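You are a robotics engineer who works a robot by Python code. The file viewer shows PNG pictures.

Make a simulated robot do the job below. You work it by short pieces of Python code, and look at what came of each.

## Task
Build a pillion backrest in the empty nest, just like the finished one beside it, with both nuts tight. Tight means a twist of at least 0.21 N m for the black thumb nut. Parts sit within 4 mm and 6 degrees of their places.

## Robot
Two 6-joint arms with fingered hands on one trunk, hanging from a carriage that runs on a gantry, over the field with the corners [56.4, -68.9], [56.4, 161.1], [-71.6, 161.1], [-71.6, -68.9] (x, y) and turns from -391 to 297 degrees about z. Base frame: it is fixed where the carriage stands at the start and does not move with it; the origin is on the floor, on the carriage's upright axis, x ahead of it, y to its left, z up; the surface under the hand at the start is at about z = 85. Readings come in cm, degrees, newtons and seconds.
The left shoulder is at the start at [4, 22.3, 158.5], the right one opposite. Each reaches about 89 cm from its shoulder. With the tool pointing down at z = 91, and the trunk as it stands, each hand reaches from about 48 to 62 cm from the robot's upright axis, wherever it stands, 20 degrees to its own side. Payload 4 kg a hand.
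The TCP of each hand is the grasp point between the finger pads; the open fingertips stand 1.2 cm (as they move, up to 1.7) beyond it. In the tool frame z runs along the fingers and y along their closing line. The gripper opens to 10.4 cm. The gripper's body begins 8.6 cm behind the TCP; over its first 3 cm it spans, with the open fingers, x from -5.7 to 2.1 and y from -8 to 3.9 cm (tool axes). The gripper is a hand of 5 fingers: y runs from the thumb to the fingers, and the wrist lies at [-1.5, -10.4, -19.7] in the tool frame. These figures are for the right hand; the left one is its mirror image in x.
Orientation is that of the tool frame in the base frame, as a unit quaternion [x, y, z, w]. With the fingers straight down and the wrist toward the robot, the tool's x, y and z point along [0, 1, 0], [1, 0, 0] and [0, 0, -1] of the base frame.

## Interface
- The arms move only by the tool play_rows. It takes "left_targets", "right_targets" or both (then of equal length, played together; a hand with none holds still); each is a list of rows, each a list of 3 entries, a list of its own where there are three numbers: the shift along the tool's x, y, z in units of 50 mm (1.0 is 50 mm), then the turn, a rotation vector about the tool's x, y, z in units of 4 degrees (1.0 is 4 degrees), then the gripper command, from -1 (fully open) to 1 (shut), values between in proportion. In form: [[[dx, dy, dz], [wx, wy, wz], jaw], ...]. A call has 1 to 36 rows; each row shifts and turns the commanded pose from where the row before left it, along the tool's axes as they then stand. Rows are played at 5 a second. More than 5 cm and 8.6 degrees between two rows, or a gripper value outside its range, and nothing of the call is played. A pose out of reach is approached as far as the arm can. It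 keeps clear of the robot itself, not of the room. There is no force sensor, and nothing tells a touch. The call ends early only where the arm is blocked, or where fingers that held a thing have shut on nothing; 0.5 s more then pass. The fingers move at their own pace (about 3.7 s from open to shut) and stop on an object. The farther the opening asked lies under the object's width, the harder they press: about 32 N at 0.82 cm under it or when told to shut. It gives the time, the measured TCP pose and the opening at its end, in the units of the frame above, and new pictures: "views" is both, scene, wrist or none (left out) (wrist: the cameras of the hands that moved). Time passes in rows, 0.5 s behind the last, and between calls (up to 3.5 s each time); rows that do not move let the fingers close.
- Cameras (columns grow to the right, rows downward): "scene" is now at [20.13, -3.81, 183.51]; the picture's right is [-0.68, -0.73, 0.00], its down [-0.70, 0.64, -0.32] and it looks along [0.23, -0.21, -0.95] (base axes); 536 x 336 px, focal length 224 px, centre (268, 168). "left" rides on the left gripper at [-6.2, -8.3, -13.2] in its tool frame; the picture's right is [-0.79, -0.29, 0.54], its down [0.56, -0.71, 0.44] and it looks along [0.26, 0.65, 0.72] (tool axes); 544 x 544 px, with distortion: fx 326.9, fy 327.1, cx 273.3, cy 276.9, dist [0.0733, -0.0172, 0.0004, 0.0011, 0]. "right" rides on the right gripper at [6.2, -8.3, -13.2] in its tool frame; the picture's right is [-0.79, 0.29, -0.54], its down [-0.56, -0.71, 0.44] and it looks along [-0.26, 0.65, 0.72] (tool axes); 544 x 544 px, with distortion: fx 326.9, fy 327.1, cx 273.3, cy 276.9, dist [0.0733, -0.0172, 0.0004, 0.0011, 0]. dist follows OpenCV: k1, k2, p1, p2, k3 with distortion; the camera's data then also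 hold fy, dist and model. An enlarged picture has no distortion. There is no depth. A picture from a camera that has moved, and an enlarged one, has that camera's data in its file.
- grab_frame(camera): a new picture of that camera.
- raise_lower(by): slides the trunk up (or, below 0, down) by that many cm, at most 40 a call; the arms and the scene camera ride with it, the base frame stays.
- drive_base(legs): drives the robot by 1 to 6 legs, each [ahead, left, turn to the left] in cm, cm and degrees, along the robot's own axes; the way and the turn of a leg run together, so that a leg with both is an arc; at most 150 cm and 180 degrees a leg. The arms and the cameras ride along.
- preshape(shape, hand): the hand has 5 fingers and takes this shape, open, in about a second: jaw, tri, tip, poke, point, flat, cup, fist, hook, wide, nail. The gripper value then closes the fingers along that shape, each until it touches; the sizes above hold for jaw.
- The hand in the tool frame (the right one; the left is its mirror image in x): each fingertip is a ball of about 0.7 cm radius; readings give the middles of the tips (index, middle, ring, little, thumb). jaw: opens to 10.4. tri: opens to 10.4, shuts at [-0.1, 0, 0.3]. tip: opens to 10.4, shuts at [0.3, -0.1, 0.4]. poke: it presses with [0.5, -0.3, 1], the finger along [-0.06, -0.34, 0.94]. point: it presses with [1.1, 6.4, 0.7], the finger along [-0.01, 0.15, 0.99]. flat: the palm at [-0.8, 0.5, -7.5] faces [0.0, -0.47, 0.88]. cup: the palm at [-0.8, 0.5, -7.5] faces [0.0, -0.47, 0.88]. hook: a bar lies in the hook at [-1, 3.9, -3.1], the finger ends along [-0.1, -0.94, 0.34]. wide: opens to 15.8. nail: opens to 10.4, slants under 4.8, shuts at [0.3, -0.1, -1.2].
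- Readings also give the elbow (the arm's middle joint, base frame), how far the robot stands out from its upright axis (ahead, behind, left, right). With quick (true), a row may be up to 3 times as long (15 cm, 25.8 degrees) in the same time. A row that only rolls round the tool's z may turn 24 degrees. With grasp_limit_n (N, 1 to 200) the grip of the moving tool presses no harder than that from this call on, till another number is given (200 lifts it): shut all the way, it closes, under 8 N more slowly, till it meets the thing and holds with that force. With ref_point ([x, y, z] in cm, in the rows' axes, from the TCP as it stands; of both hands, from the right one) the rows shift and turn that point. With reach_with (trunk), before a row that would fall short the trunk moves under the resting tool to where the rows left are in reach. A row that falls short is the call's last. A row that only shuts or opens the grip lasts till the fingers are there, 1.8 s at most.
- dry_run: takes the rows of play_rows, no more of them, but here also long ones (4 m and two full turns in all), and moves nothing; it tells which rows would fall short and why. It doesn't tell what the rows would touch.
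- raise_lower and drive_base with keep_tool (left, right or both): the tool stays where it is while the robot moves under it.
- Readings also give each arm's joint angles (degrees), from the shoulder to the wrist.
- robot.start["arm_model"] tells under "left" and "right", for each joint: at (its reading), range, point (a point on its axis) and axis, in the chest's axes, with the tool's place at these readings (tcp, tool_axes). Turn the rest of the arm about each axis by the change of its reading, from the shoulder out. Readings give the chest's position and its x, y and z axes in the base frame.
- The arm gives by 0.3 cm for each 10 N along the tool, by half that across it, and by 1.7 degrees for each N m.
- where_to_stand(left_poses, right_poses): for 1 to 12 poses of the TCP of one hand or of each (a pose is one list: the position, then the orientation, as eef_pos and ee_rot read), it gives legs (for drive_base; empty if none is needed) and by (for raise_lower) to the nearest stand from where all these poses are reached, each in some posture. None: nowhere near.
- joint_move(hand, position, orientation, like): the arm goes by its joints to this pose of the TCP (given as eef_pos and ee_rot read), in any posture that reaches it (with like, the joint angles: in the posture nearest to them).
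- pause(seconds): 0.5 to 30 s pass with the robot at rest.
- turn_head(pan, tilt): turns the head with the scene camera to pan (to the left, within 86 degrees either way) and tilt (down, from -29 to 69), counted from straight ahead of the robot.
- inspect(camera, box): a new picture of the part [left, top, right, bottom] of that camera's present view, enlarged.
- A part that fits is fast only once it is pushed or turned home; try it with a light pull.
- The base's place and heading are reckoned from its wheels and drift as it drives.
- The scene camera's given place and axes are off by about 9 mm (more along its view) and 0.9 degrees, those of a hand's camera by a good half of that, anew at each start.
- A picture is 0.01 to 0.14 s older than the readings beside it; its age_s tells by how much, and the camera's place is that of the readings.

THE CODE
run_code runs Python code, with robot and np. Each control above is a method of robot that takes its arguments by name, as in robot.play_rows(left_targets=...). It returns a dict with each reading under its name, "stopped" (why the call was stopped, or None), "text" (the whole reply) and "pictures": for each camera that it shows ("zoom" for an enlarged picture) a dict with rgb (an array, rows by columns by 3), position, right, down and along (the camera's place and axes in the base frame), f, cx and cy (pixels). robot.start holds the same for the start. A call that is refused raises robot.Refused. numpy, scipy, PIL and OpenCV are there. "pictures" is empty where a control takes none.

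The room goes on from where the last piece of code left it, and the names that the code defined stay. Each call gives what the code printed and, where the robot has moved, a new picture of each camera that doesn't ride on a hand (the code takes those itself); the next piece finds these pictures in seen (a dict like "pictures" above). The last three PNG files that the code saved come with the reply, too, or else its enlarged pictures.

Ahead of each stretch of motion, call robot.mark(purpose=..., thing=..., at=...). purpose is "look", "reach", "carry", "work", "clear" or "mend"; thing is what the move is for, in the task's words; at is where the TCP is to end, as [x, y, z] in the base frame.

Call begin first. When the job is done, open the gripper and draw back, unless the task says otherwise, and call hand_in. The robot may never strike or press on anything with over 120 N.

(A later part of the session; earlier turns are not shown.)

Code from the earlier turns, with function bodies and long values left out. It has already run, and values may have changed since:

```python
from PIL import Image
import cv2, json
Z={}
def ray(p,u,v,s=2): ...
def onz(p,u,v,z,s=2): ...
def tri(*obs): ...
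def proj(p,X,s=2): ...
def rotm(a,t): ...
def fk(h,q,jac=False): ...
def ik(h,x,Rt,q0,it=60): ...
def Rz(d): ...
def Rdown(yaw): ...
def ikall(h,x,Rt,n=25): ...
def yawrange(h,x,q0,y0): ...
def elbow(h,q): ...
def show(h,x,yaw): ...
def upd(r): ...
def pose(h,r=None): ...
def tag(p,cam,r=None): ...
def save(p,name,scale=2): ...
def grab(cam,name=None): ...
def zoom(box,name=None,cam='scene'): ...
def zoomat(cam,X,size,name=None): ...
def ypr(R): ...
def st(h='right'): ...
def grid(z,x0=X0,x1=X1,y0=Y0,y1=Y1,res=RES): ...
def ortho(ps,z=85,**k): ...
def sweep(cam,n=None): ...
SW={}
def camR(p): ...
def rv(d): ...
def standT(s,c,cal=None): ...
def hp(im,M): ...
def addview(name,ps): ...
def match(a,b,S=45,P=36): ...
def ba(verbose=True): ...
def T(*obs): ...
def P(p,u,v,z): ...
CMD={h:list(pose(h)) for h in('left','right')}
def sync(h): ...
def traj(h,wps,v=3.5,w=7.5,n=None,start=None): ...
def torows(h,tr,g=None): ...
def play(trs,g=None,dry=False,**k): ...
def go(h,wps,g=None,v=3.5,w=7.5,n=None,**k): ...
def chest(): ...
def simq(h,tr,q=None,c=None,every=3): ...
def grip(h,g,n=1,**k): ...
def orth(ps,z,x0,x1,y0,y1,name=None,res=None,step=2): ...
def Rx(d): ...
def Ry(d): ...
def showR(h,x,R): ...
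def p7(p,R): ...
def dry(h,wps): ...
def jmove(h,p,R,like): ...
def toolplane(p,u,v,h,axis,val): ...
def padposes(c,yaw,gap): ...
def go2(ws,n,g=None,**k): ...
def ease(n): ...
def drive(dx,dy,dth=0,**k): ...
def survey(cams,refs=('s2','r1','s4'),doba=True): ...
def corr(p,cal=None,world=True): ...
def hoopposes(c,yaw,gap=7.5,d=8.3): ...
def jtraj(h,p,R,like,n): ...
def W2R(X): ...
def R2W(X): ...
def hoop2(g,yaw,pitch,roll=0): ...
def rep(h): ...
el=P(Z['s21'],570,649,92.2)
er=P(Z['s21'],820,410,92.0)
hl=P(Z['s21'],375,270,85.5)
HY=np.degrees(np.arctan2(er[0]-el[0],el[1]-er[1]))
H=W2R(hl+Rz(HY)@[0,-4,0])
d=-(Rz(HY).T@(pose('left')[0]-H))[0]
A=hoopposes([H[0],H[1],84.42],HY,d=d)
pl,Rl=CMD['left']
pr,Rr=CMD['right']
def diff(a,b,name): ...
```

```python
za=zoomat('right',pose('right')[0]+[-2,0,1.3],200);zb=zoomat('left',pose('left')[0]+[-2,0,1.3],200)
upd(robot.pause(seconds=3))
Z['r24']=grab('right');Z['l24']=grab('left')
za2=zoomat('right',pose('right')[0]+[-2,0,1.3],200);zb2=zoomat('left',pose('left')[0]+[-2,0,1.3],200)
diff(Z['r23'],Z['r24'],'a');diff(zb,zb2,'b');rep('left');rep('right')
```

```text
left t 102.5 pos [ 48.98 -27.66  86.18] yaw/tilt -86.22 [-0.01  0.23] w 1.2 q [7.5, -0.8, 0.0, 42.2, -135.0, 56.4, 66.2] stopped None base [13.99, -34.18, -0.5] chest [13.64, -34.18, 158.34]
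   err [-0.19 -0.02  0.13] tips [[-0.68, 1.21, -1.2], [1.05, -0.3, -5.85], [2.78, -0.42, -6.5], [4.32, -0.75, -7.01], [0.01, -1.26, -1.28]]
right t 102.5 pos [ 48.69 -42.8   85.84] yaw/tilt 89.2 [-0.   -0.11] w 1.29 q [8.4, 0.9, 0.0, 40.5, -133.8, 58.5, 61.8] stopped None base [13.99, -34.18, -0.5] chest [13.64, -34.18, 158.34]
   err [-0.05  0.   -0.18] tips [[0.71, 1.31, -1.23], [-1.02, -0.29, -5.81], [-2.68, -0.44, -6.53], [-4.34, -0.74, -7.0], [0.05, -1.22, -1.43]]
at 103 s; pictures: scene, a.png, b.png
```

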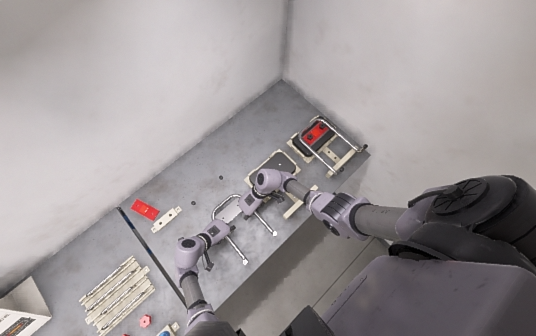

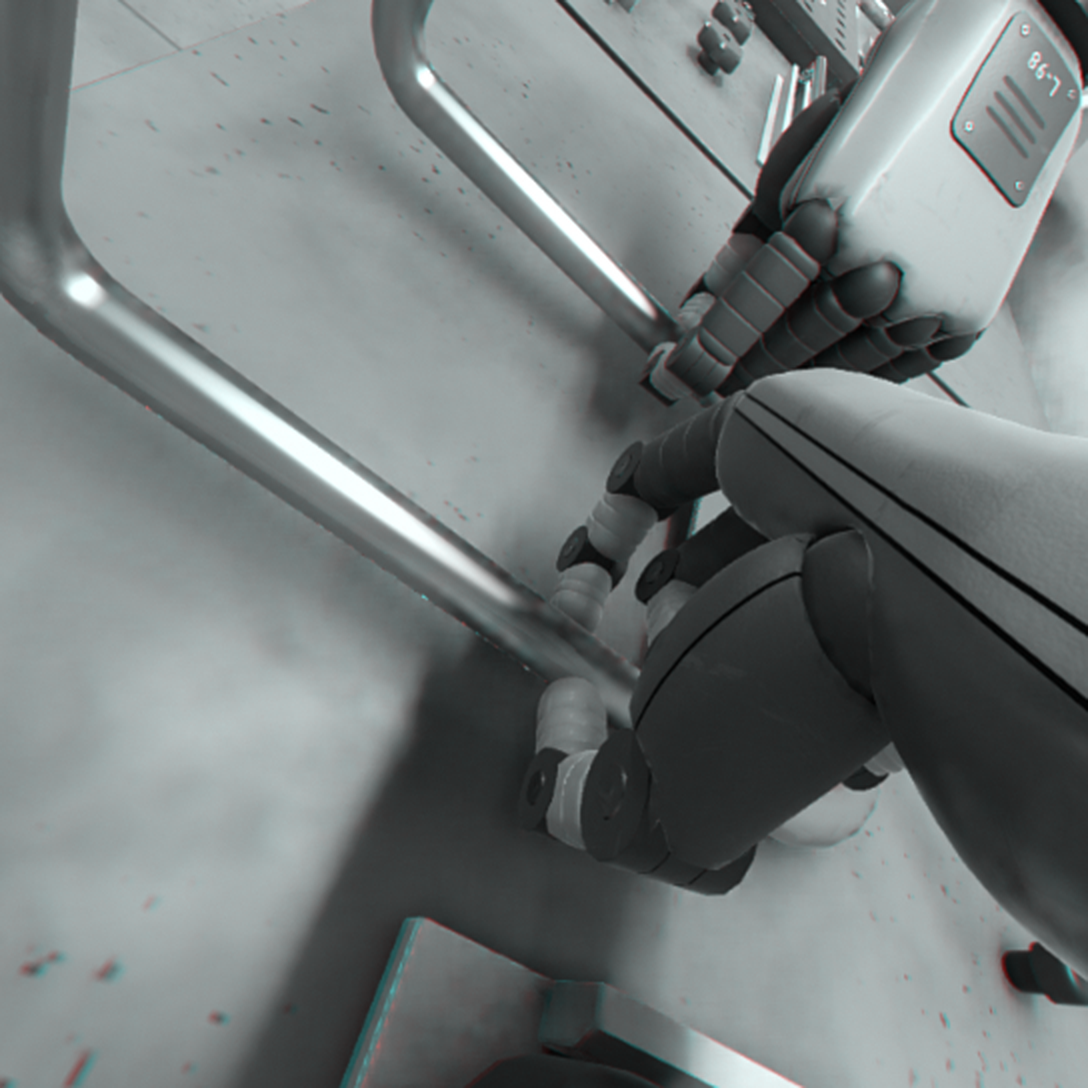

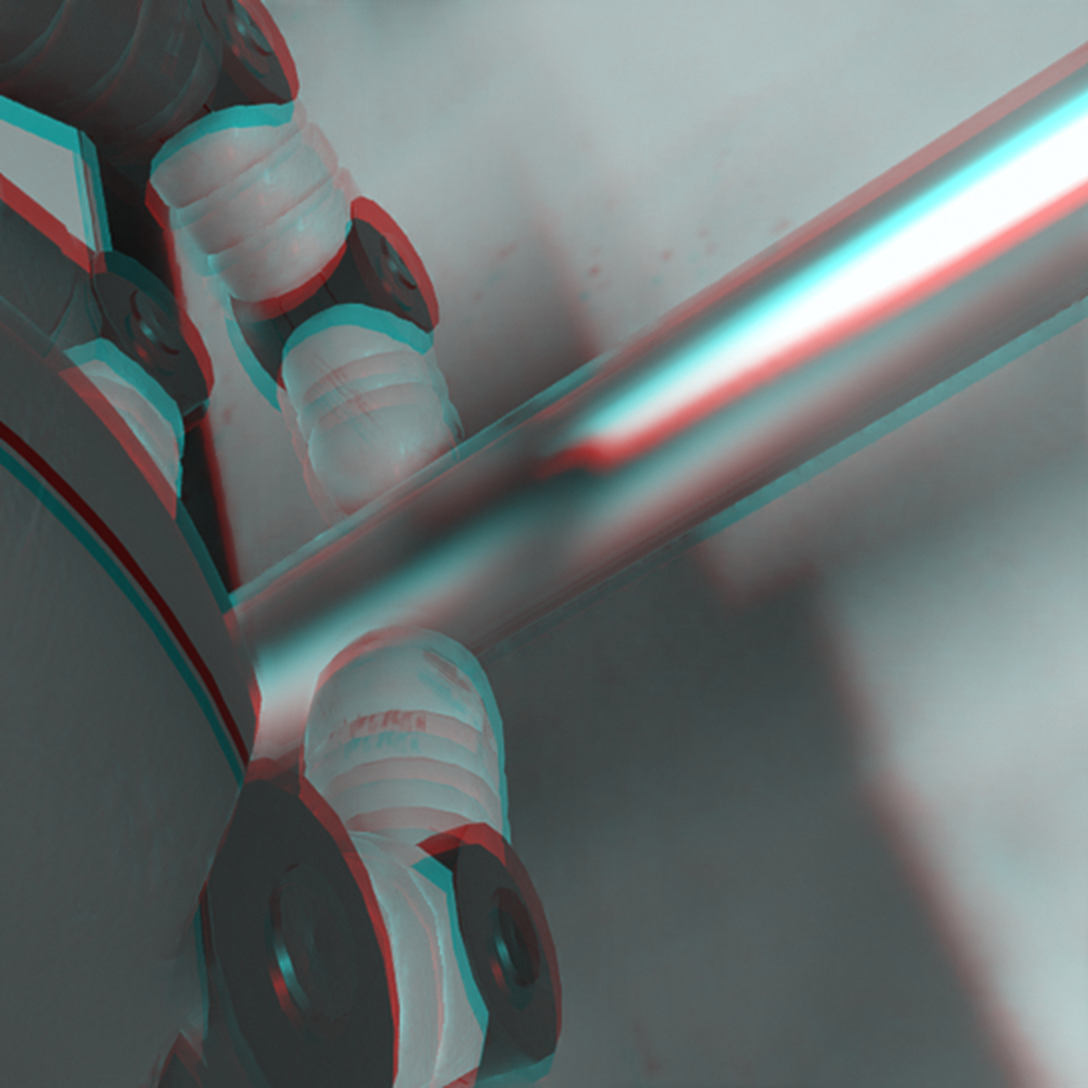

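```python
pl,Rl=CMD['left'];pr,Rr=CMD['right']
play({'left':[(pl+[0,0,7.8*t],Rl) for t in ease(11)],'right':[(pr+[0,0,8.0*t],Rr) for t in ease(11)]})
rep('left');rep('right')
Z['r25']=grab('right');Z['l25']=grab('left');diff(Z['r24'],Z['r25'],'a');diff(Z['l24'],Z['l25'],'b')
```

```text
left t 105.2 pos [ 48.89 -27.72  93.84] yaw/tilt -86.22 [-0.01  0.23] w 1.2 q [-0.3, -0.4, 0.0, 68.9, -141.0, 70.7, 80.1] stopped None base [13.99, -34.18, -0.5] chest [13.64, -34.18, 158.34]
   err [-0.28 -0.08 -0.01] tips [[-0.82, 1.23, -1.32], [1.05, -0.3, -5.85], [2.78, -0.42, -6.5], [4.32, -0.75, -7.01], [0.01, -1.26, -1.28]]
right t 105.2 pos [ 48.76 -42.71  93.99] yaw/tilt 89.2 [-0.   -0.11] w 1.26 q [0.2, 1.7, 0.0, 68.6, -139.2, 73.2, 76.6] stopped None base [13.99, -34.18, -0.5] chest [13.64, -34.18, 158.34]
   err [ 0.02  0.09 -0.03] tips [[0.71, 1.31, -1.23], [-1.02, -0.29, -5.81], [-2.68, -0.44, -6.53], [-4.34, -0.74, -7.0], [0.06, -1.22, -1.3]]
at 105 s; pictures: scene, a.png, b.png
```

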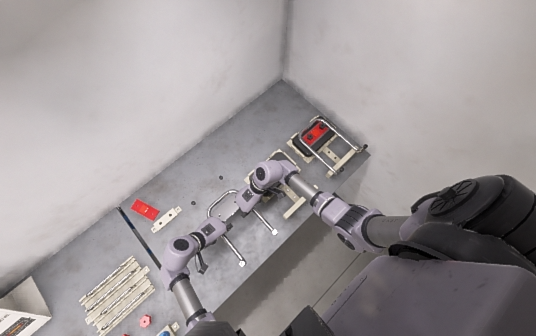

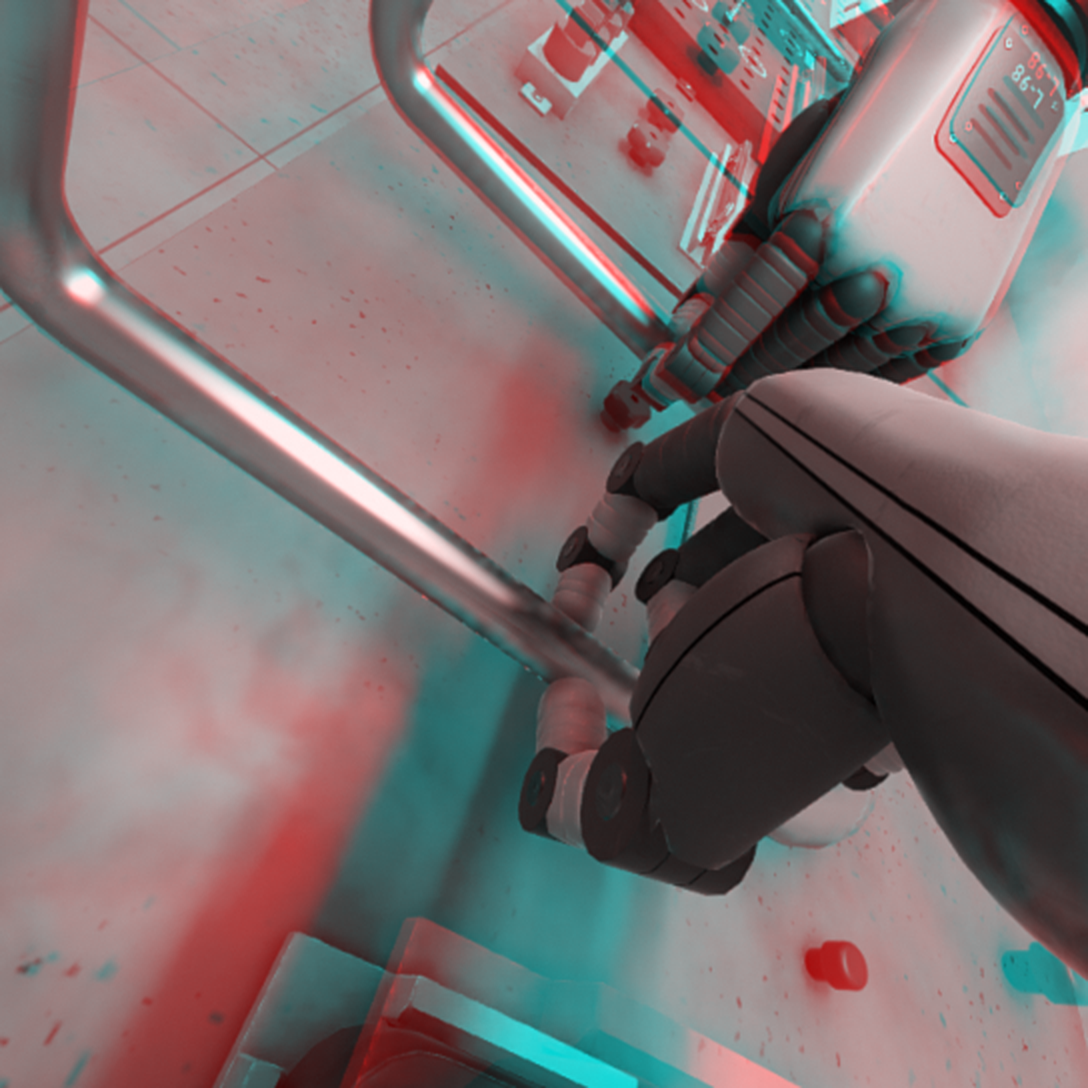

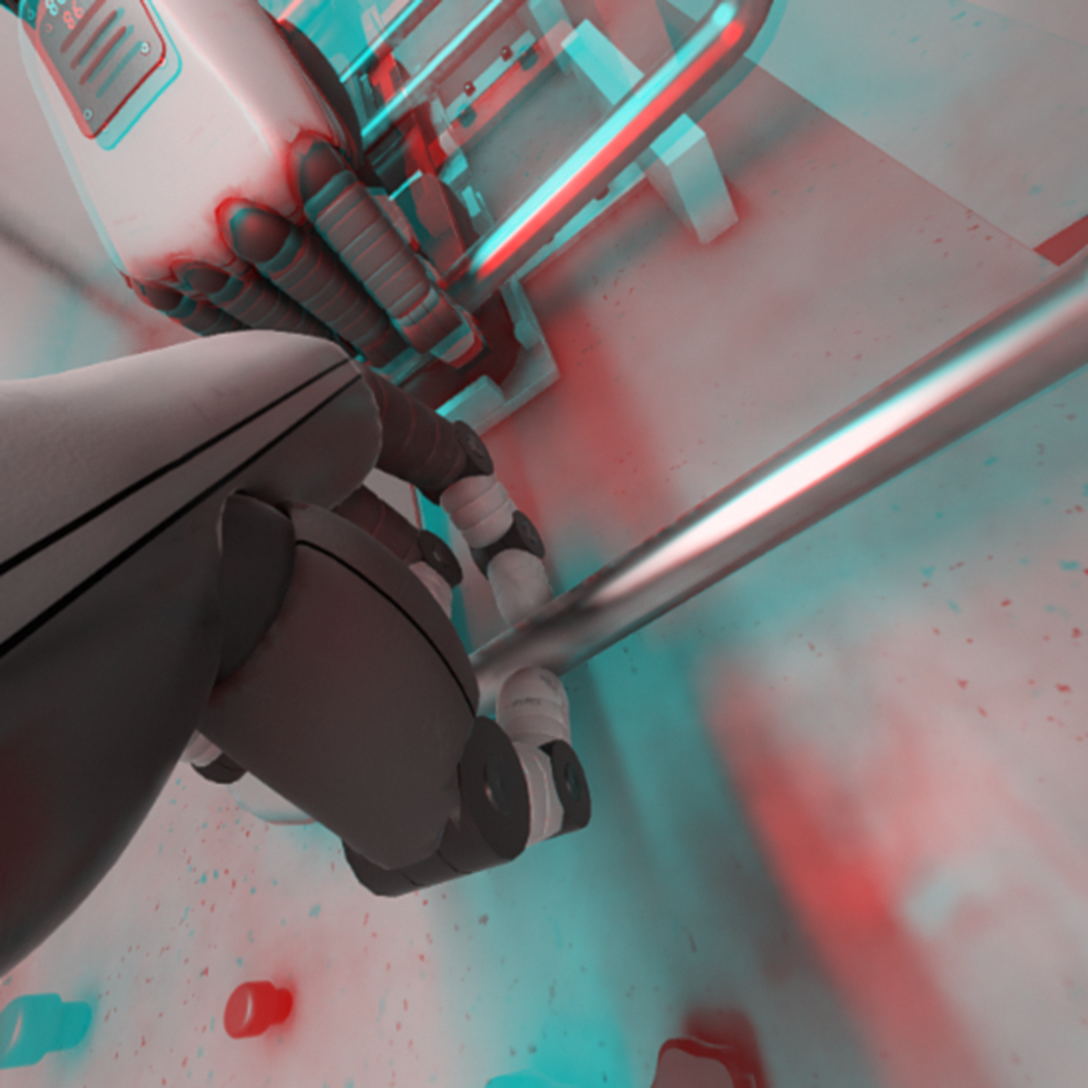

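```python
drive(-0.2,-24.7);rep('left');rep('right')
Z['r26']=grab('right');Z['l26']=grab('left');diff(Z['r25'],Z['r26'],'a')
survey(['scene'],refs=('s2','s10','s12','l11','r11'))
Z['s26']=zoomat('scene',[54.4,-60,94.5],60,'b');Z['s26e']=zoomat('scene',[34.5,-60,101.5],80,'c')
```

```text
left t 107.2 pos [ 48.45 -52.17  93.99] yaw/tilt -86.33 [-0.    0.11] w 1.1 q [-0.4, -0.4, 0.0, 69.0, -141.0, 70.7, 80.1] stopped None base [13.36, -58.45, -0.7] chest [13.36, -58.48, 158.42]
   err [-0.46 -0.12  0.06] tips [[-0.61, 1.22, -1.17], [1.05, -0.3, -5.85], [2.78, -0.42, -6.5], [4.32, -0.75, -7.01], [-0.03, -1.33, -1.3]]
right t 107.2 pos [ 48.31 -67.15  94.05] yaw/tilt 89.08 [-0.12 -0.23] w 1.26 q [0.2, 1.7, 0.0, 68.6, -139.2, 73.2, 76.6] stopped None base [13.36, -58.45, -0.7] chest [13.36, -58.48, 158.42]
   err [-0.13  0.05 -0.05] tips [[0.71, 1.31, -1.23], [-1.02, -0.29, -5.81], [-2.68, -0.44, -6.53], [-4.34, -0.74, -7.0], [0.06, -1.22, -1.3]]
s14 [738, 757, 774, 153, 212]
rms 0.011 zt 85.03 0.03
scene [ 0.76  0.69  0.04  0.74 -0.49  0.02] sd [0.04 0.03 0.1  0.03 0.03 0.04]
left [-0.16  0.36 -0.02 -0.46  0.48  0.13] sd [0.03 0.03 0.04 0.03 0.03 0.04]
right [-0.27 -0.08 -0.79 -0.03  0.36 -0.06] sd [0.03 0.02 0.04 0.03 0.03 0.04]
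stand 3 [-0.03  0.13 -0.02] [0.07 0.07 0.05]
stand 4 [-0.03  0.14 -0.02] [0.05 0.05 0.05]
stand 5 [-0.04  0.16 -0.  ] [0.09 0.09 0.09]
view s13 [-0.01 -0.01  0.01  0.02  0.   -0.02]
view l13 [-0.01 -0.03 -0.02 -0.03  0.06 -0.05]
view r13 [ 0.07  0.01 -0.01  0.02  0.12  0.03]
view s14 [-0.    0.    0.01  0.01 -0.01  0.  ]
at 107 s; pictures: scene, a.png, b.png, c.png
```

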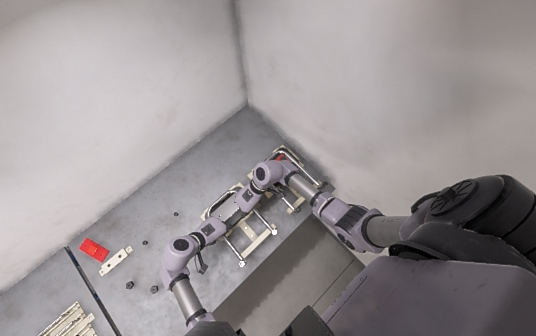

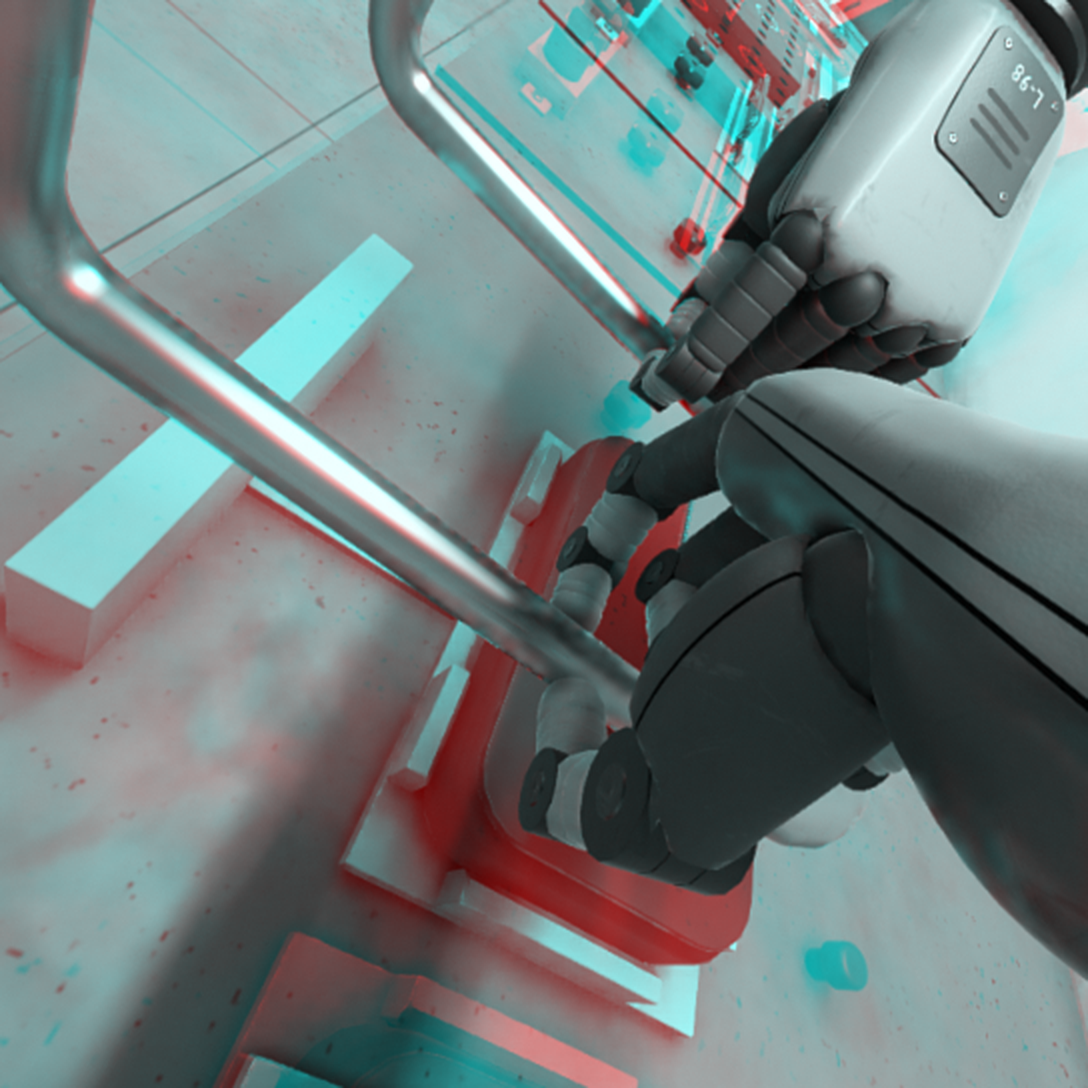

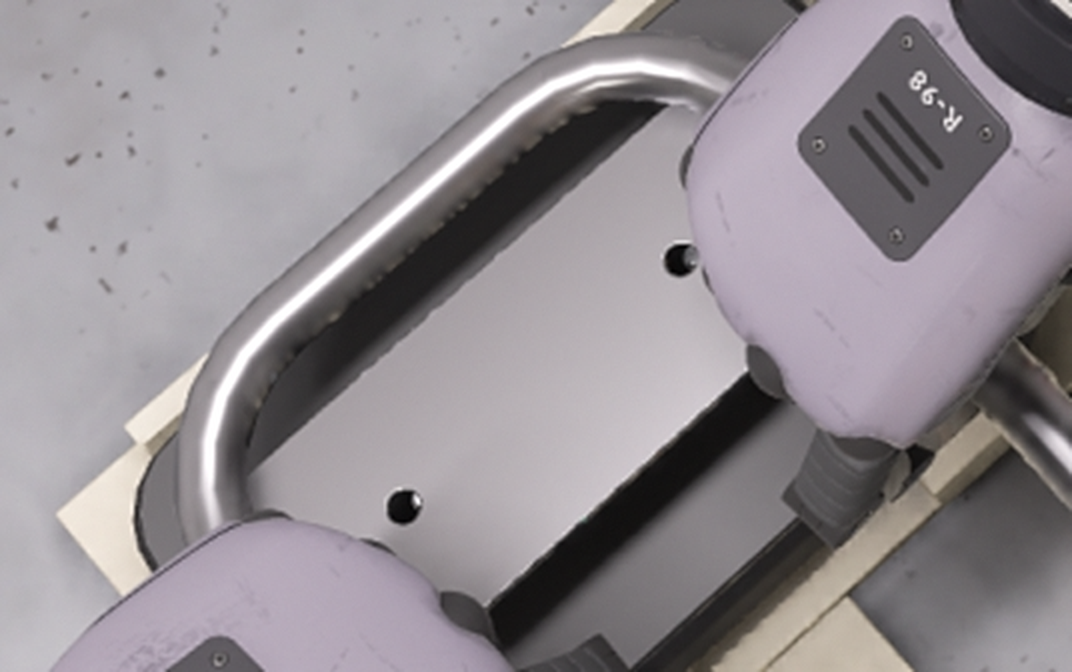

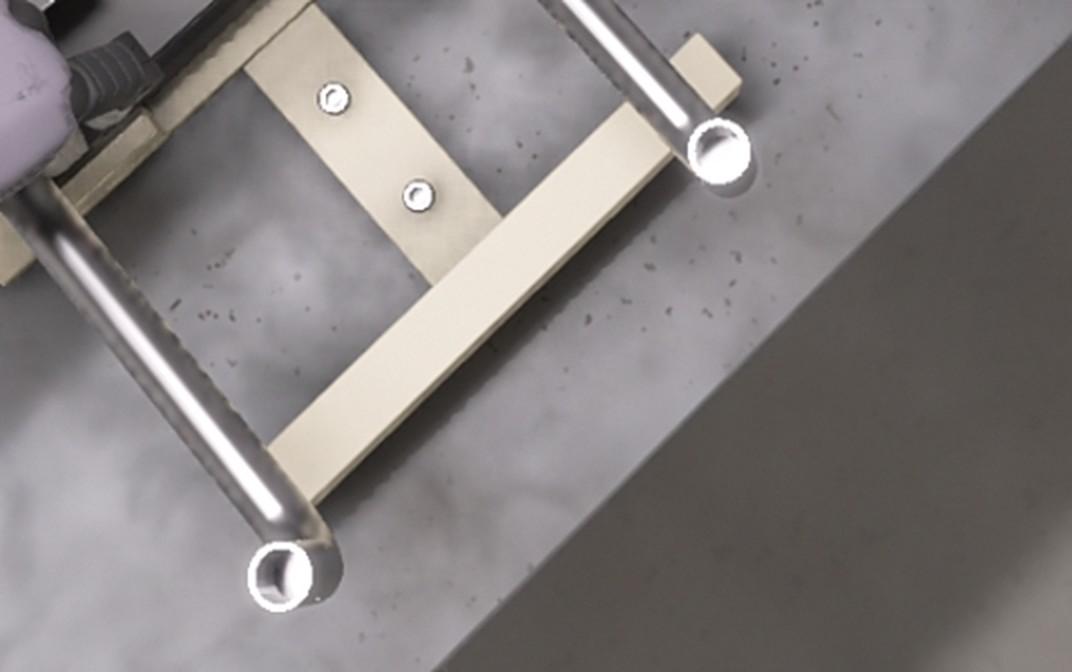

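```python
SL=T((Z['l12z'],280,185),(Z['r12z'],329,854),(Z['s12z'],394,472))[0];SR=T((Z['l12z'],795,818),(Z['r12z'],806,277),(Z['s12z'],668,233))[0]
hl=P(Z['s26'],404.5,506,94.67);hr=P(Z['s26'],681,259,94.67);el=P(Z['s26e'],280,576,102.05);er=P(Z['s26e'],719,151,102.05)
print(SL,SR,hl,hr,el,er,proj(corr(Z['s26']),[SL,SR]))
def yawof(l,r): return np.degrees(np.arctan2(r[0]-l[0],l[1]-r[1]))
print(yawof(SL,SR),yawof(hl,hr),yawof(el,er),(SL+SR-hl-hr)/2)
for k,pts in dict(r22=[(140,352),(500,579)],r26=[(140,323),(500,568)]).items():
    a,b=[toolplane(Z[k],*q,'right',1,0.67) for q in pts];print(k,a,b,np.degrees(np.arctan2(b[2]-a[2],a[0]-b[0])))
```

```text
[ 54.43 -55.91  92.21] [ 54.4  -63.9   92.21] [ 53.95 -55.65  94.67] [ 53.96 -63.56  94.67] [ 34.8  -51.7  102.05] [ 34.72 -66.72 102.05] [[423.5  495.98]
 [695.51 254.85]]
-0.16984170881913668 0.07088549237787138 -0.31778443287716496 [ 0.46 -0.3  -2.46]
r22 [12.09  0.67 -1.32] [ 3.39  0.67 -1.82] -3.2695853385162192
r26 [12.11  0.67 -1.73] [ 3.4   0.67 -1.74] -0.11038935193383768
at 107 s; pictures: none, as the robot has not moved
```

```python
def hoopmodel():
    L=[]
    for s in(1,-1):
        L.append(np.array([[x,s*7.5,0] for x in np.linspace(0,-18.5,15)]));L.append(np.array([[-20,s*7.5,z] for z in np.linspace(1.5,6.15,8)]))
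    return L
def drawtubes(p,Hc,Q,im,col,r=0.8):
    c=corr(p)
    for L in hoopmodel():
        X=Hc+L@Q.T;a=(X[-1]-X[0]);n=np.cross(a,X-c['position']);n/=np.linalg.norm(n,axis=1)[:,None]
        for s in(1,-1): cv2.polylines(im,[(proj(c,X+s*r*n)*16).astype(np.int32)],False,col,1,cv2.LINE_AA,4)
def big(p): return np.array(Image.fromarray(p['rgb']).resize((p['rgb'].shape[1]*2,p['rgb'].shape[0]*2),Image.LANCZOS))
for k,n in(('r26','a'),('l26','b')):
    im=big(Z[k])
    for th,col in((2,(255,0,0)),(5,(0,255,0))):
        Q=Rz(-0.3)@Ry(th);g=np.array([48,-59.45,95.37]);Hc=g+Q@[6,0,0];Hc[0]=53.98
        drawtubes(Z[k],Hc,Q,im,col)
    Image.fromarray(im).save(n+'.png')
```

```text
at 107 s; pictures: a.png, b.png
```

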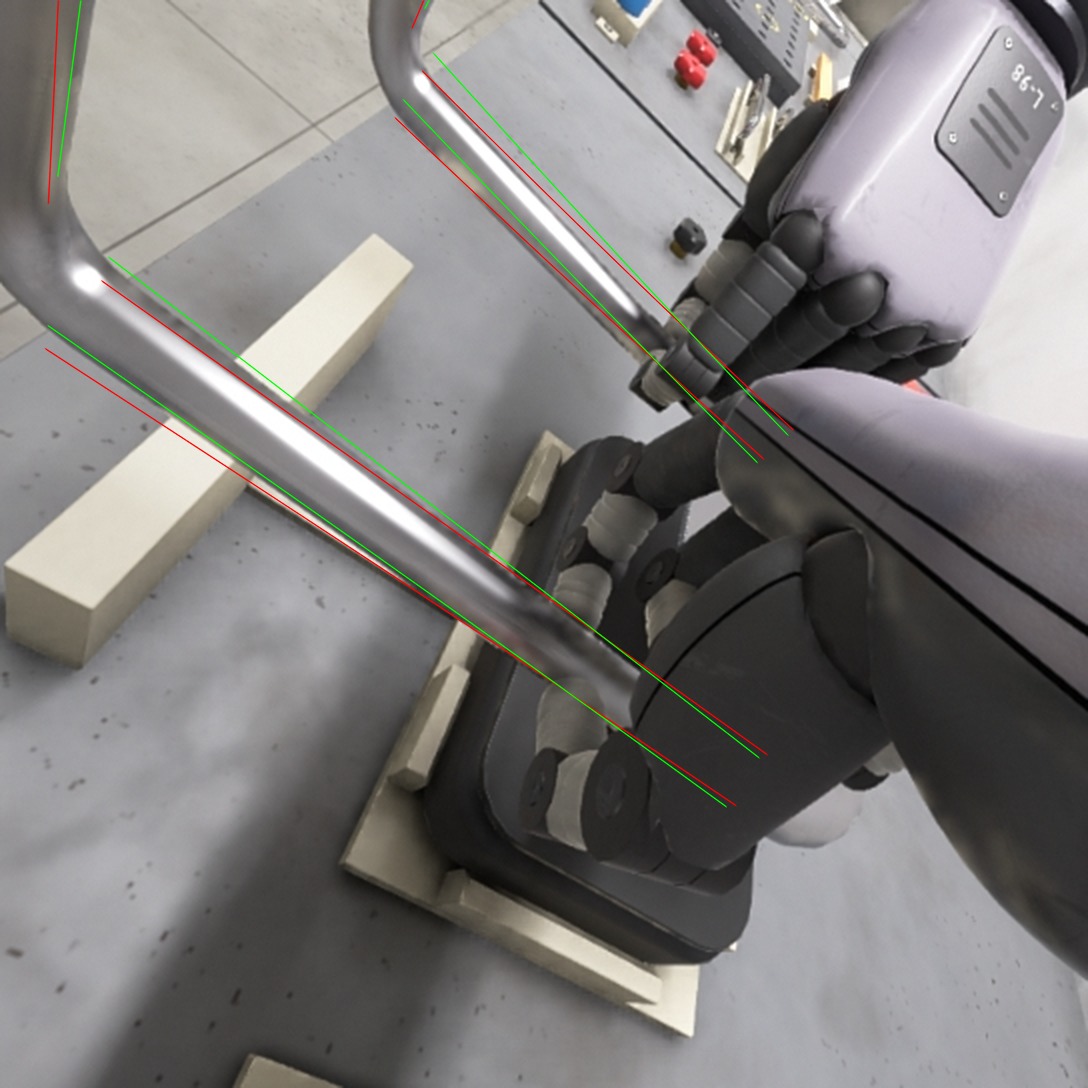

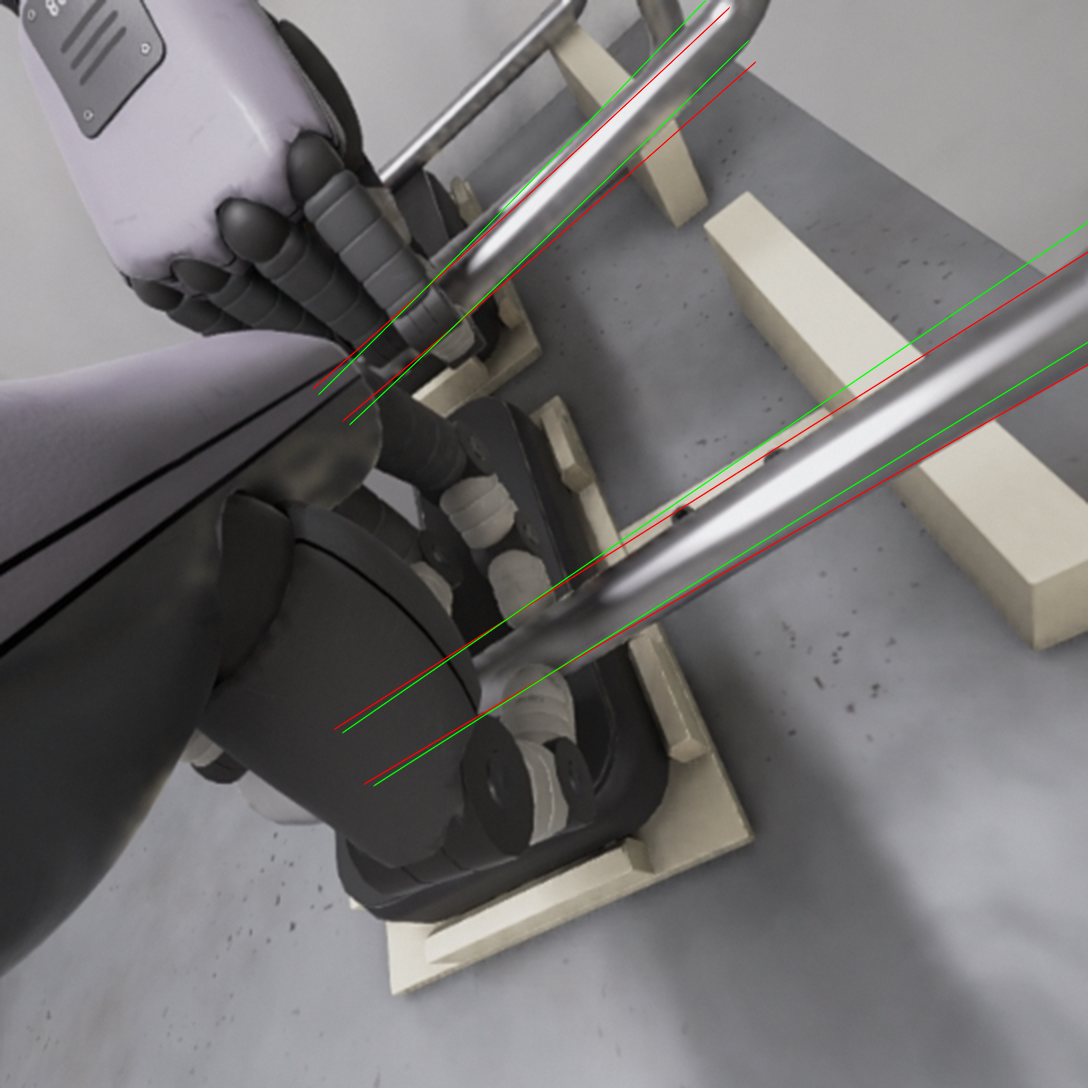

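```python
def rigid(d,rot,c,n,hs=('left','right'),g=None,**k):
    c=np.array(c,float);trs={}
    for h in hs:
        p,R=CMD[h];trs[h]=[(c+np.array(d)*t+rv(np.array(rot)*t)@(p-c),rv(np.array(rot)*t)@R) for t in (ease(n) if np.isscalar(n) else n)]
    return play(trs,g,**k)
rigid([0.42,-0.28,-1.55],[1.3,-3,0],W2R([54,-59.6,94.4]),5);rep('left');rep('right')
Z['s27']=zoomat('scene',[54.4,-60,92.5],50)
im=big(Z['s27'])
for u,v in proj(corr(Z['s27']),[SL,SR]): cv2.drawMarker(im,(int(round(u)),int(round(v))),(255,0,0),cv2.MARKER_CROSS,6,1);print(u,v)
Image.fromarray(im).save('a.png')
```

```text
left t 108.7 pos [ 49.02 -52.46  92.26] yaw/tilt -86.31 [ 1.12 -2.6 ] w 1.06 q [-0.2, -1.2, 0.0, 66.0, -141.7, 65.9, 77.0] stopped None base [13.36, -58.52, -0.3] chest [13.36, -58.53, 158.42]
   err [-0.34 -0.15 -0.03] tips [[-0.61, 1.22, -1.17], [1.05, -0.3, -5.85], [2.78, -0.42, -6.5], [4.32, -0.75, -7.01], [-0.17, -1.34, -1.32]]
right t 108.7 pos [ 48.91 -67.39  92.08] yaw/tilt 89.11 [ 1.12 -3.1 ] w 1.26 q [0.7, 2.0, 0.0, 63.3, -135.8, 67.7, 70.6] stopped None base [13.36, -58.52, -0.3] chest [13.36, -58.53, 158.42]
   err [ 0.03  0.08 -0.01] tips [[0.71, 1.31, -1.23], [-1.02, -0.29, -5.81], [-2.68, -0.44, -6.53], [-4.34, -0.74, -7.0], [0.06, -1.22, -1.3]]
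377.31450609198066 507.6706160562257
703.7552718453104 218.2798261710779
at 109 s; pictures: scene, a.png
```

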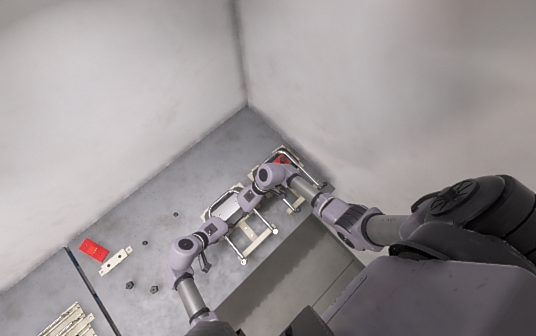

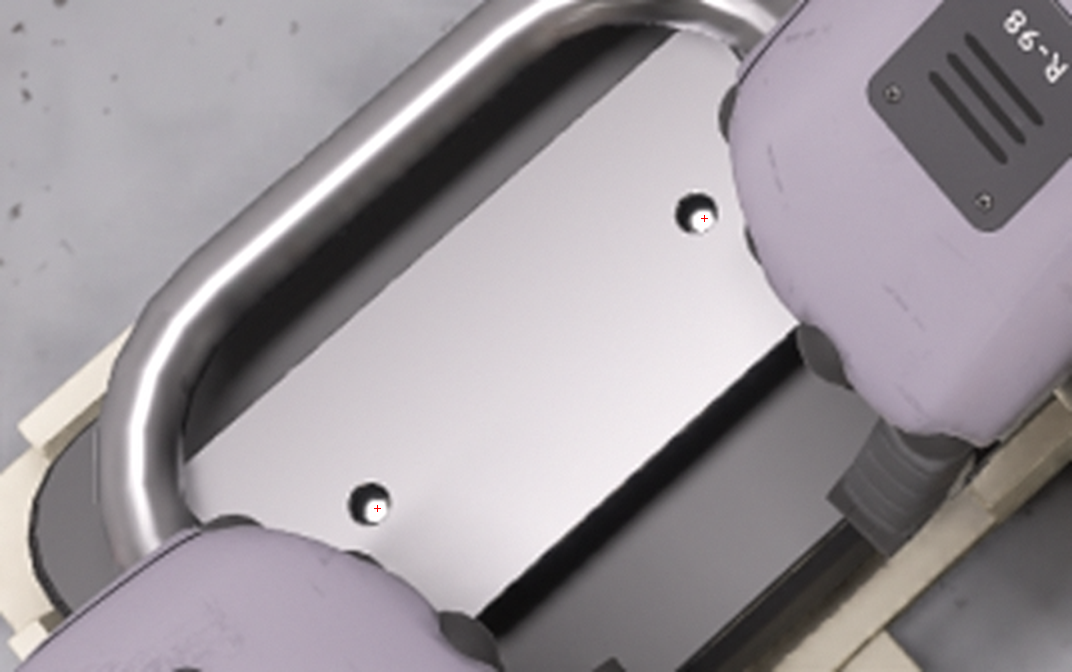

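```python
rigid([0,0,-2.8],[0,0,0],[0,0,0],[0.1,0.22,0.36,0.54,0.73,0.9,1.0]);rep('left');rep('right')
Z['s28']=zoomat('scene',[54.4,-60,91],50,'a');Z['r28']=grab('right','b')
```

```text
left t 110.6 pos [ 48.93 -52.46  89.77] yaw/tilt -86.41 [ 1.47 -2.94] w 1.11 q [1.8, -1.3, 0.0, 58.1, -140.2, 61.1, 72.8] stopped None base [13.36, -58.52, -0.3] chest [13.49, -58.54, 158.5]
   err [-0.43 -0.15  0.28] tips [[-0.61, 1.22, -1.17], [1.05, -0.3, -5.85], [2.78, -0.42, -6.5], [4.32, -0.75, -7.01], [0.01, -1.32, -1.33]]
right t 110.6 pos [ 48.75 -67.33  89.29] yaw/tilt 89.11 [ 1.12 -3.1 ] w 1.37 q [3.1, 1.7, 0.0, 54.5, -134.1, 63.1, 65.7] stopped None base [13.36, -58.52, -0.3] chest [13.49, -58.54, 158.5]
   err [-0.13  0.14  0.  ] tips [[0.71, 1.31, -1.23], [-1.0, -0.18, -5.86], [-2.65, -0.42, -6.68], [-4.3, -0.65, -7.09], [0.08, -1.24, -1.48]]
at 111 s; pictures: scene, a.png, b.png
```

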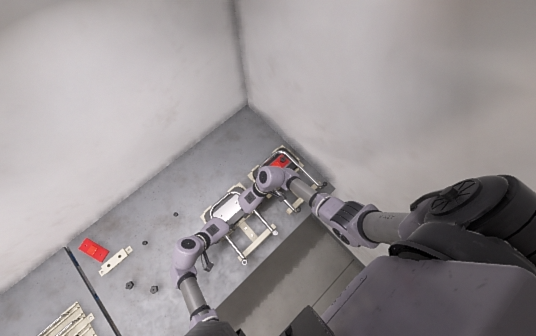

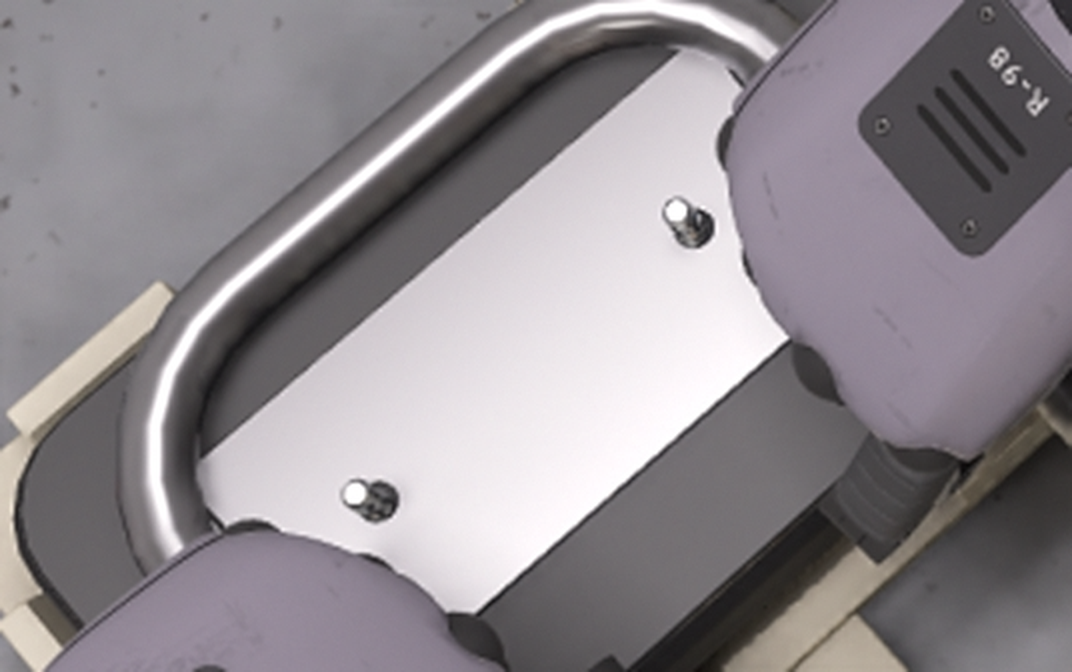

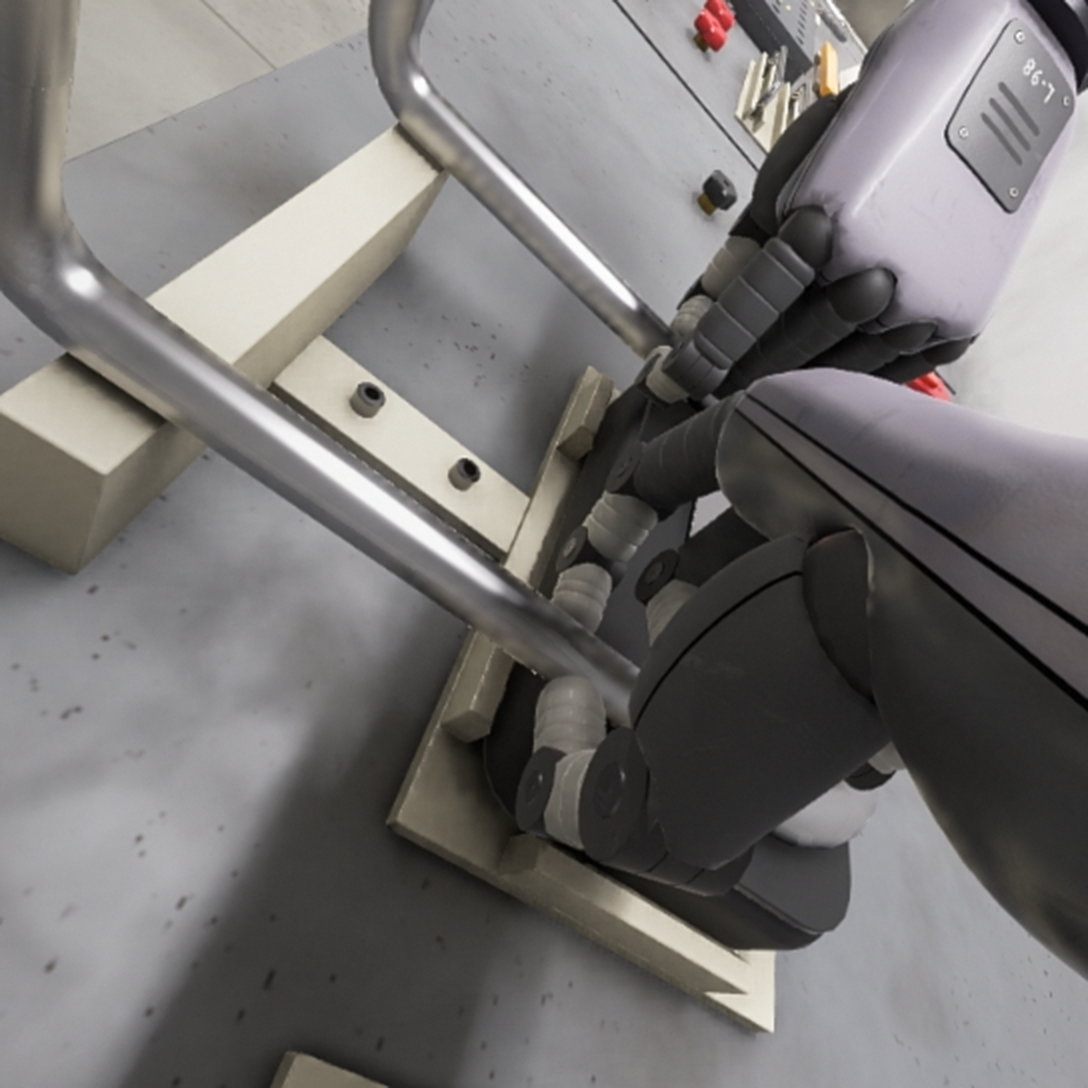

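```python
a=[orth(SW[k],85.8,71,89,-17,0,res=0.032,step=1) for k in('l4','s12','r5','r1')]
Image.fromarray(np.vstack([np.hstack(a[:2]),np.hstack(a[2:])])).save('a.png')
def best(view,X):
    b=None
    for p in SW[view]:
        u,v=proj(corr(p),X,1)[0];H_,W_=p['rgb'].shape[:2];m=min(u,v,W_-u,H_-v)
        if b is None or m>b[0]: b=(m,p)
    return b[1]
Z['ra1']=best('r5',[78,-9,85.8]);save(Z['ra1'],'b');Z['ra2']=best('l4',[78,-9,85.8]);save(Z['ra2'],'c')
for yw in (111,-69): print(robot.where_to_stand(right_poses=[p7([80,-8.5,z],Rdown(yw)) for z in(84.6,99)])['text'])
```

```text
legs: [[22.5, 30.0, 0.0], [0.0, 0.0, 30.0]]
by: -30.0
legs: [[22.5, 75.0, 0.0]]
by: -20.0
at 111 s; pictures: scene, a.png, b.png, c.png
```

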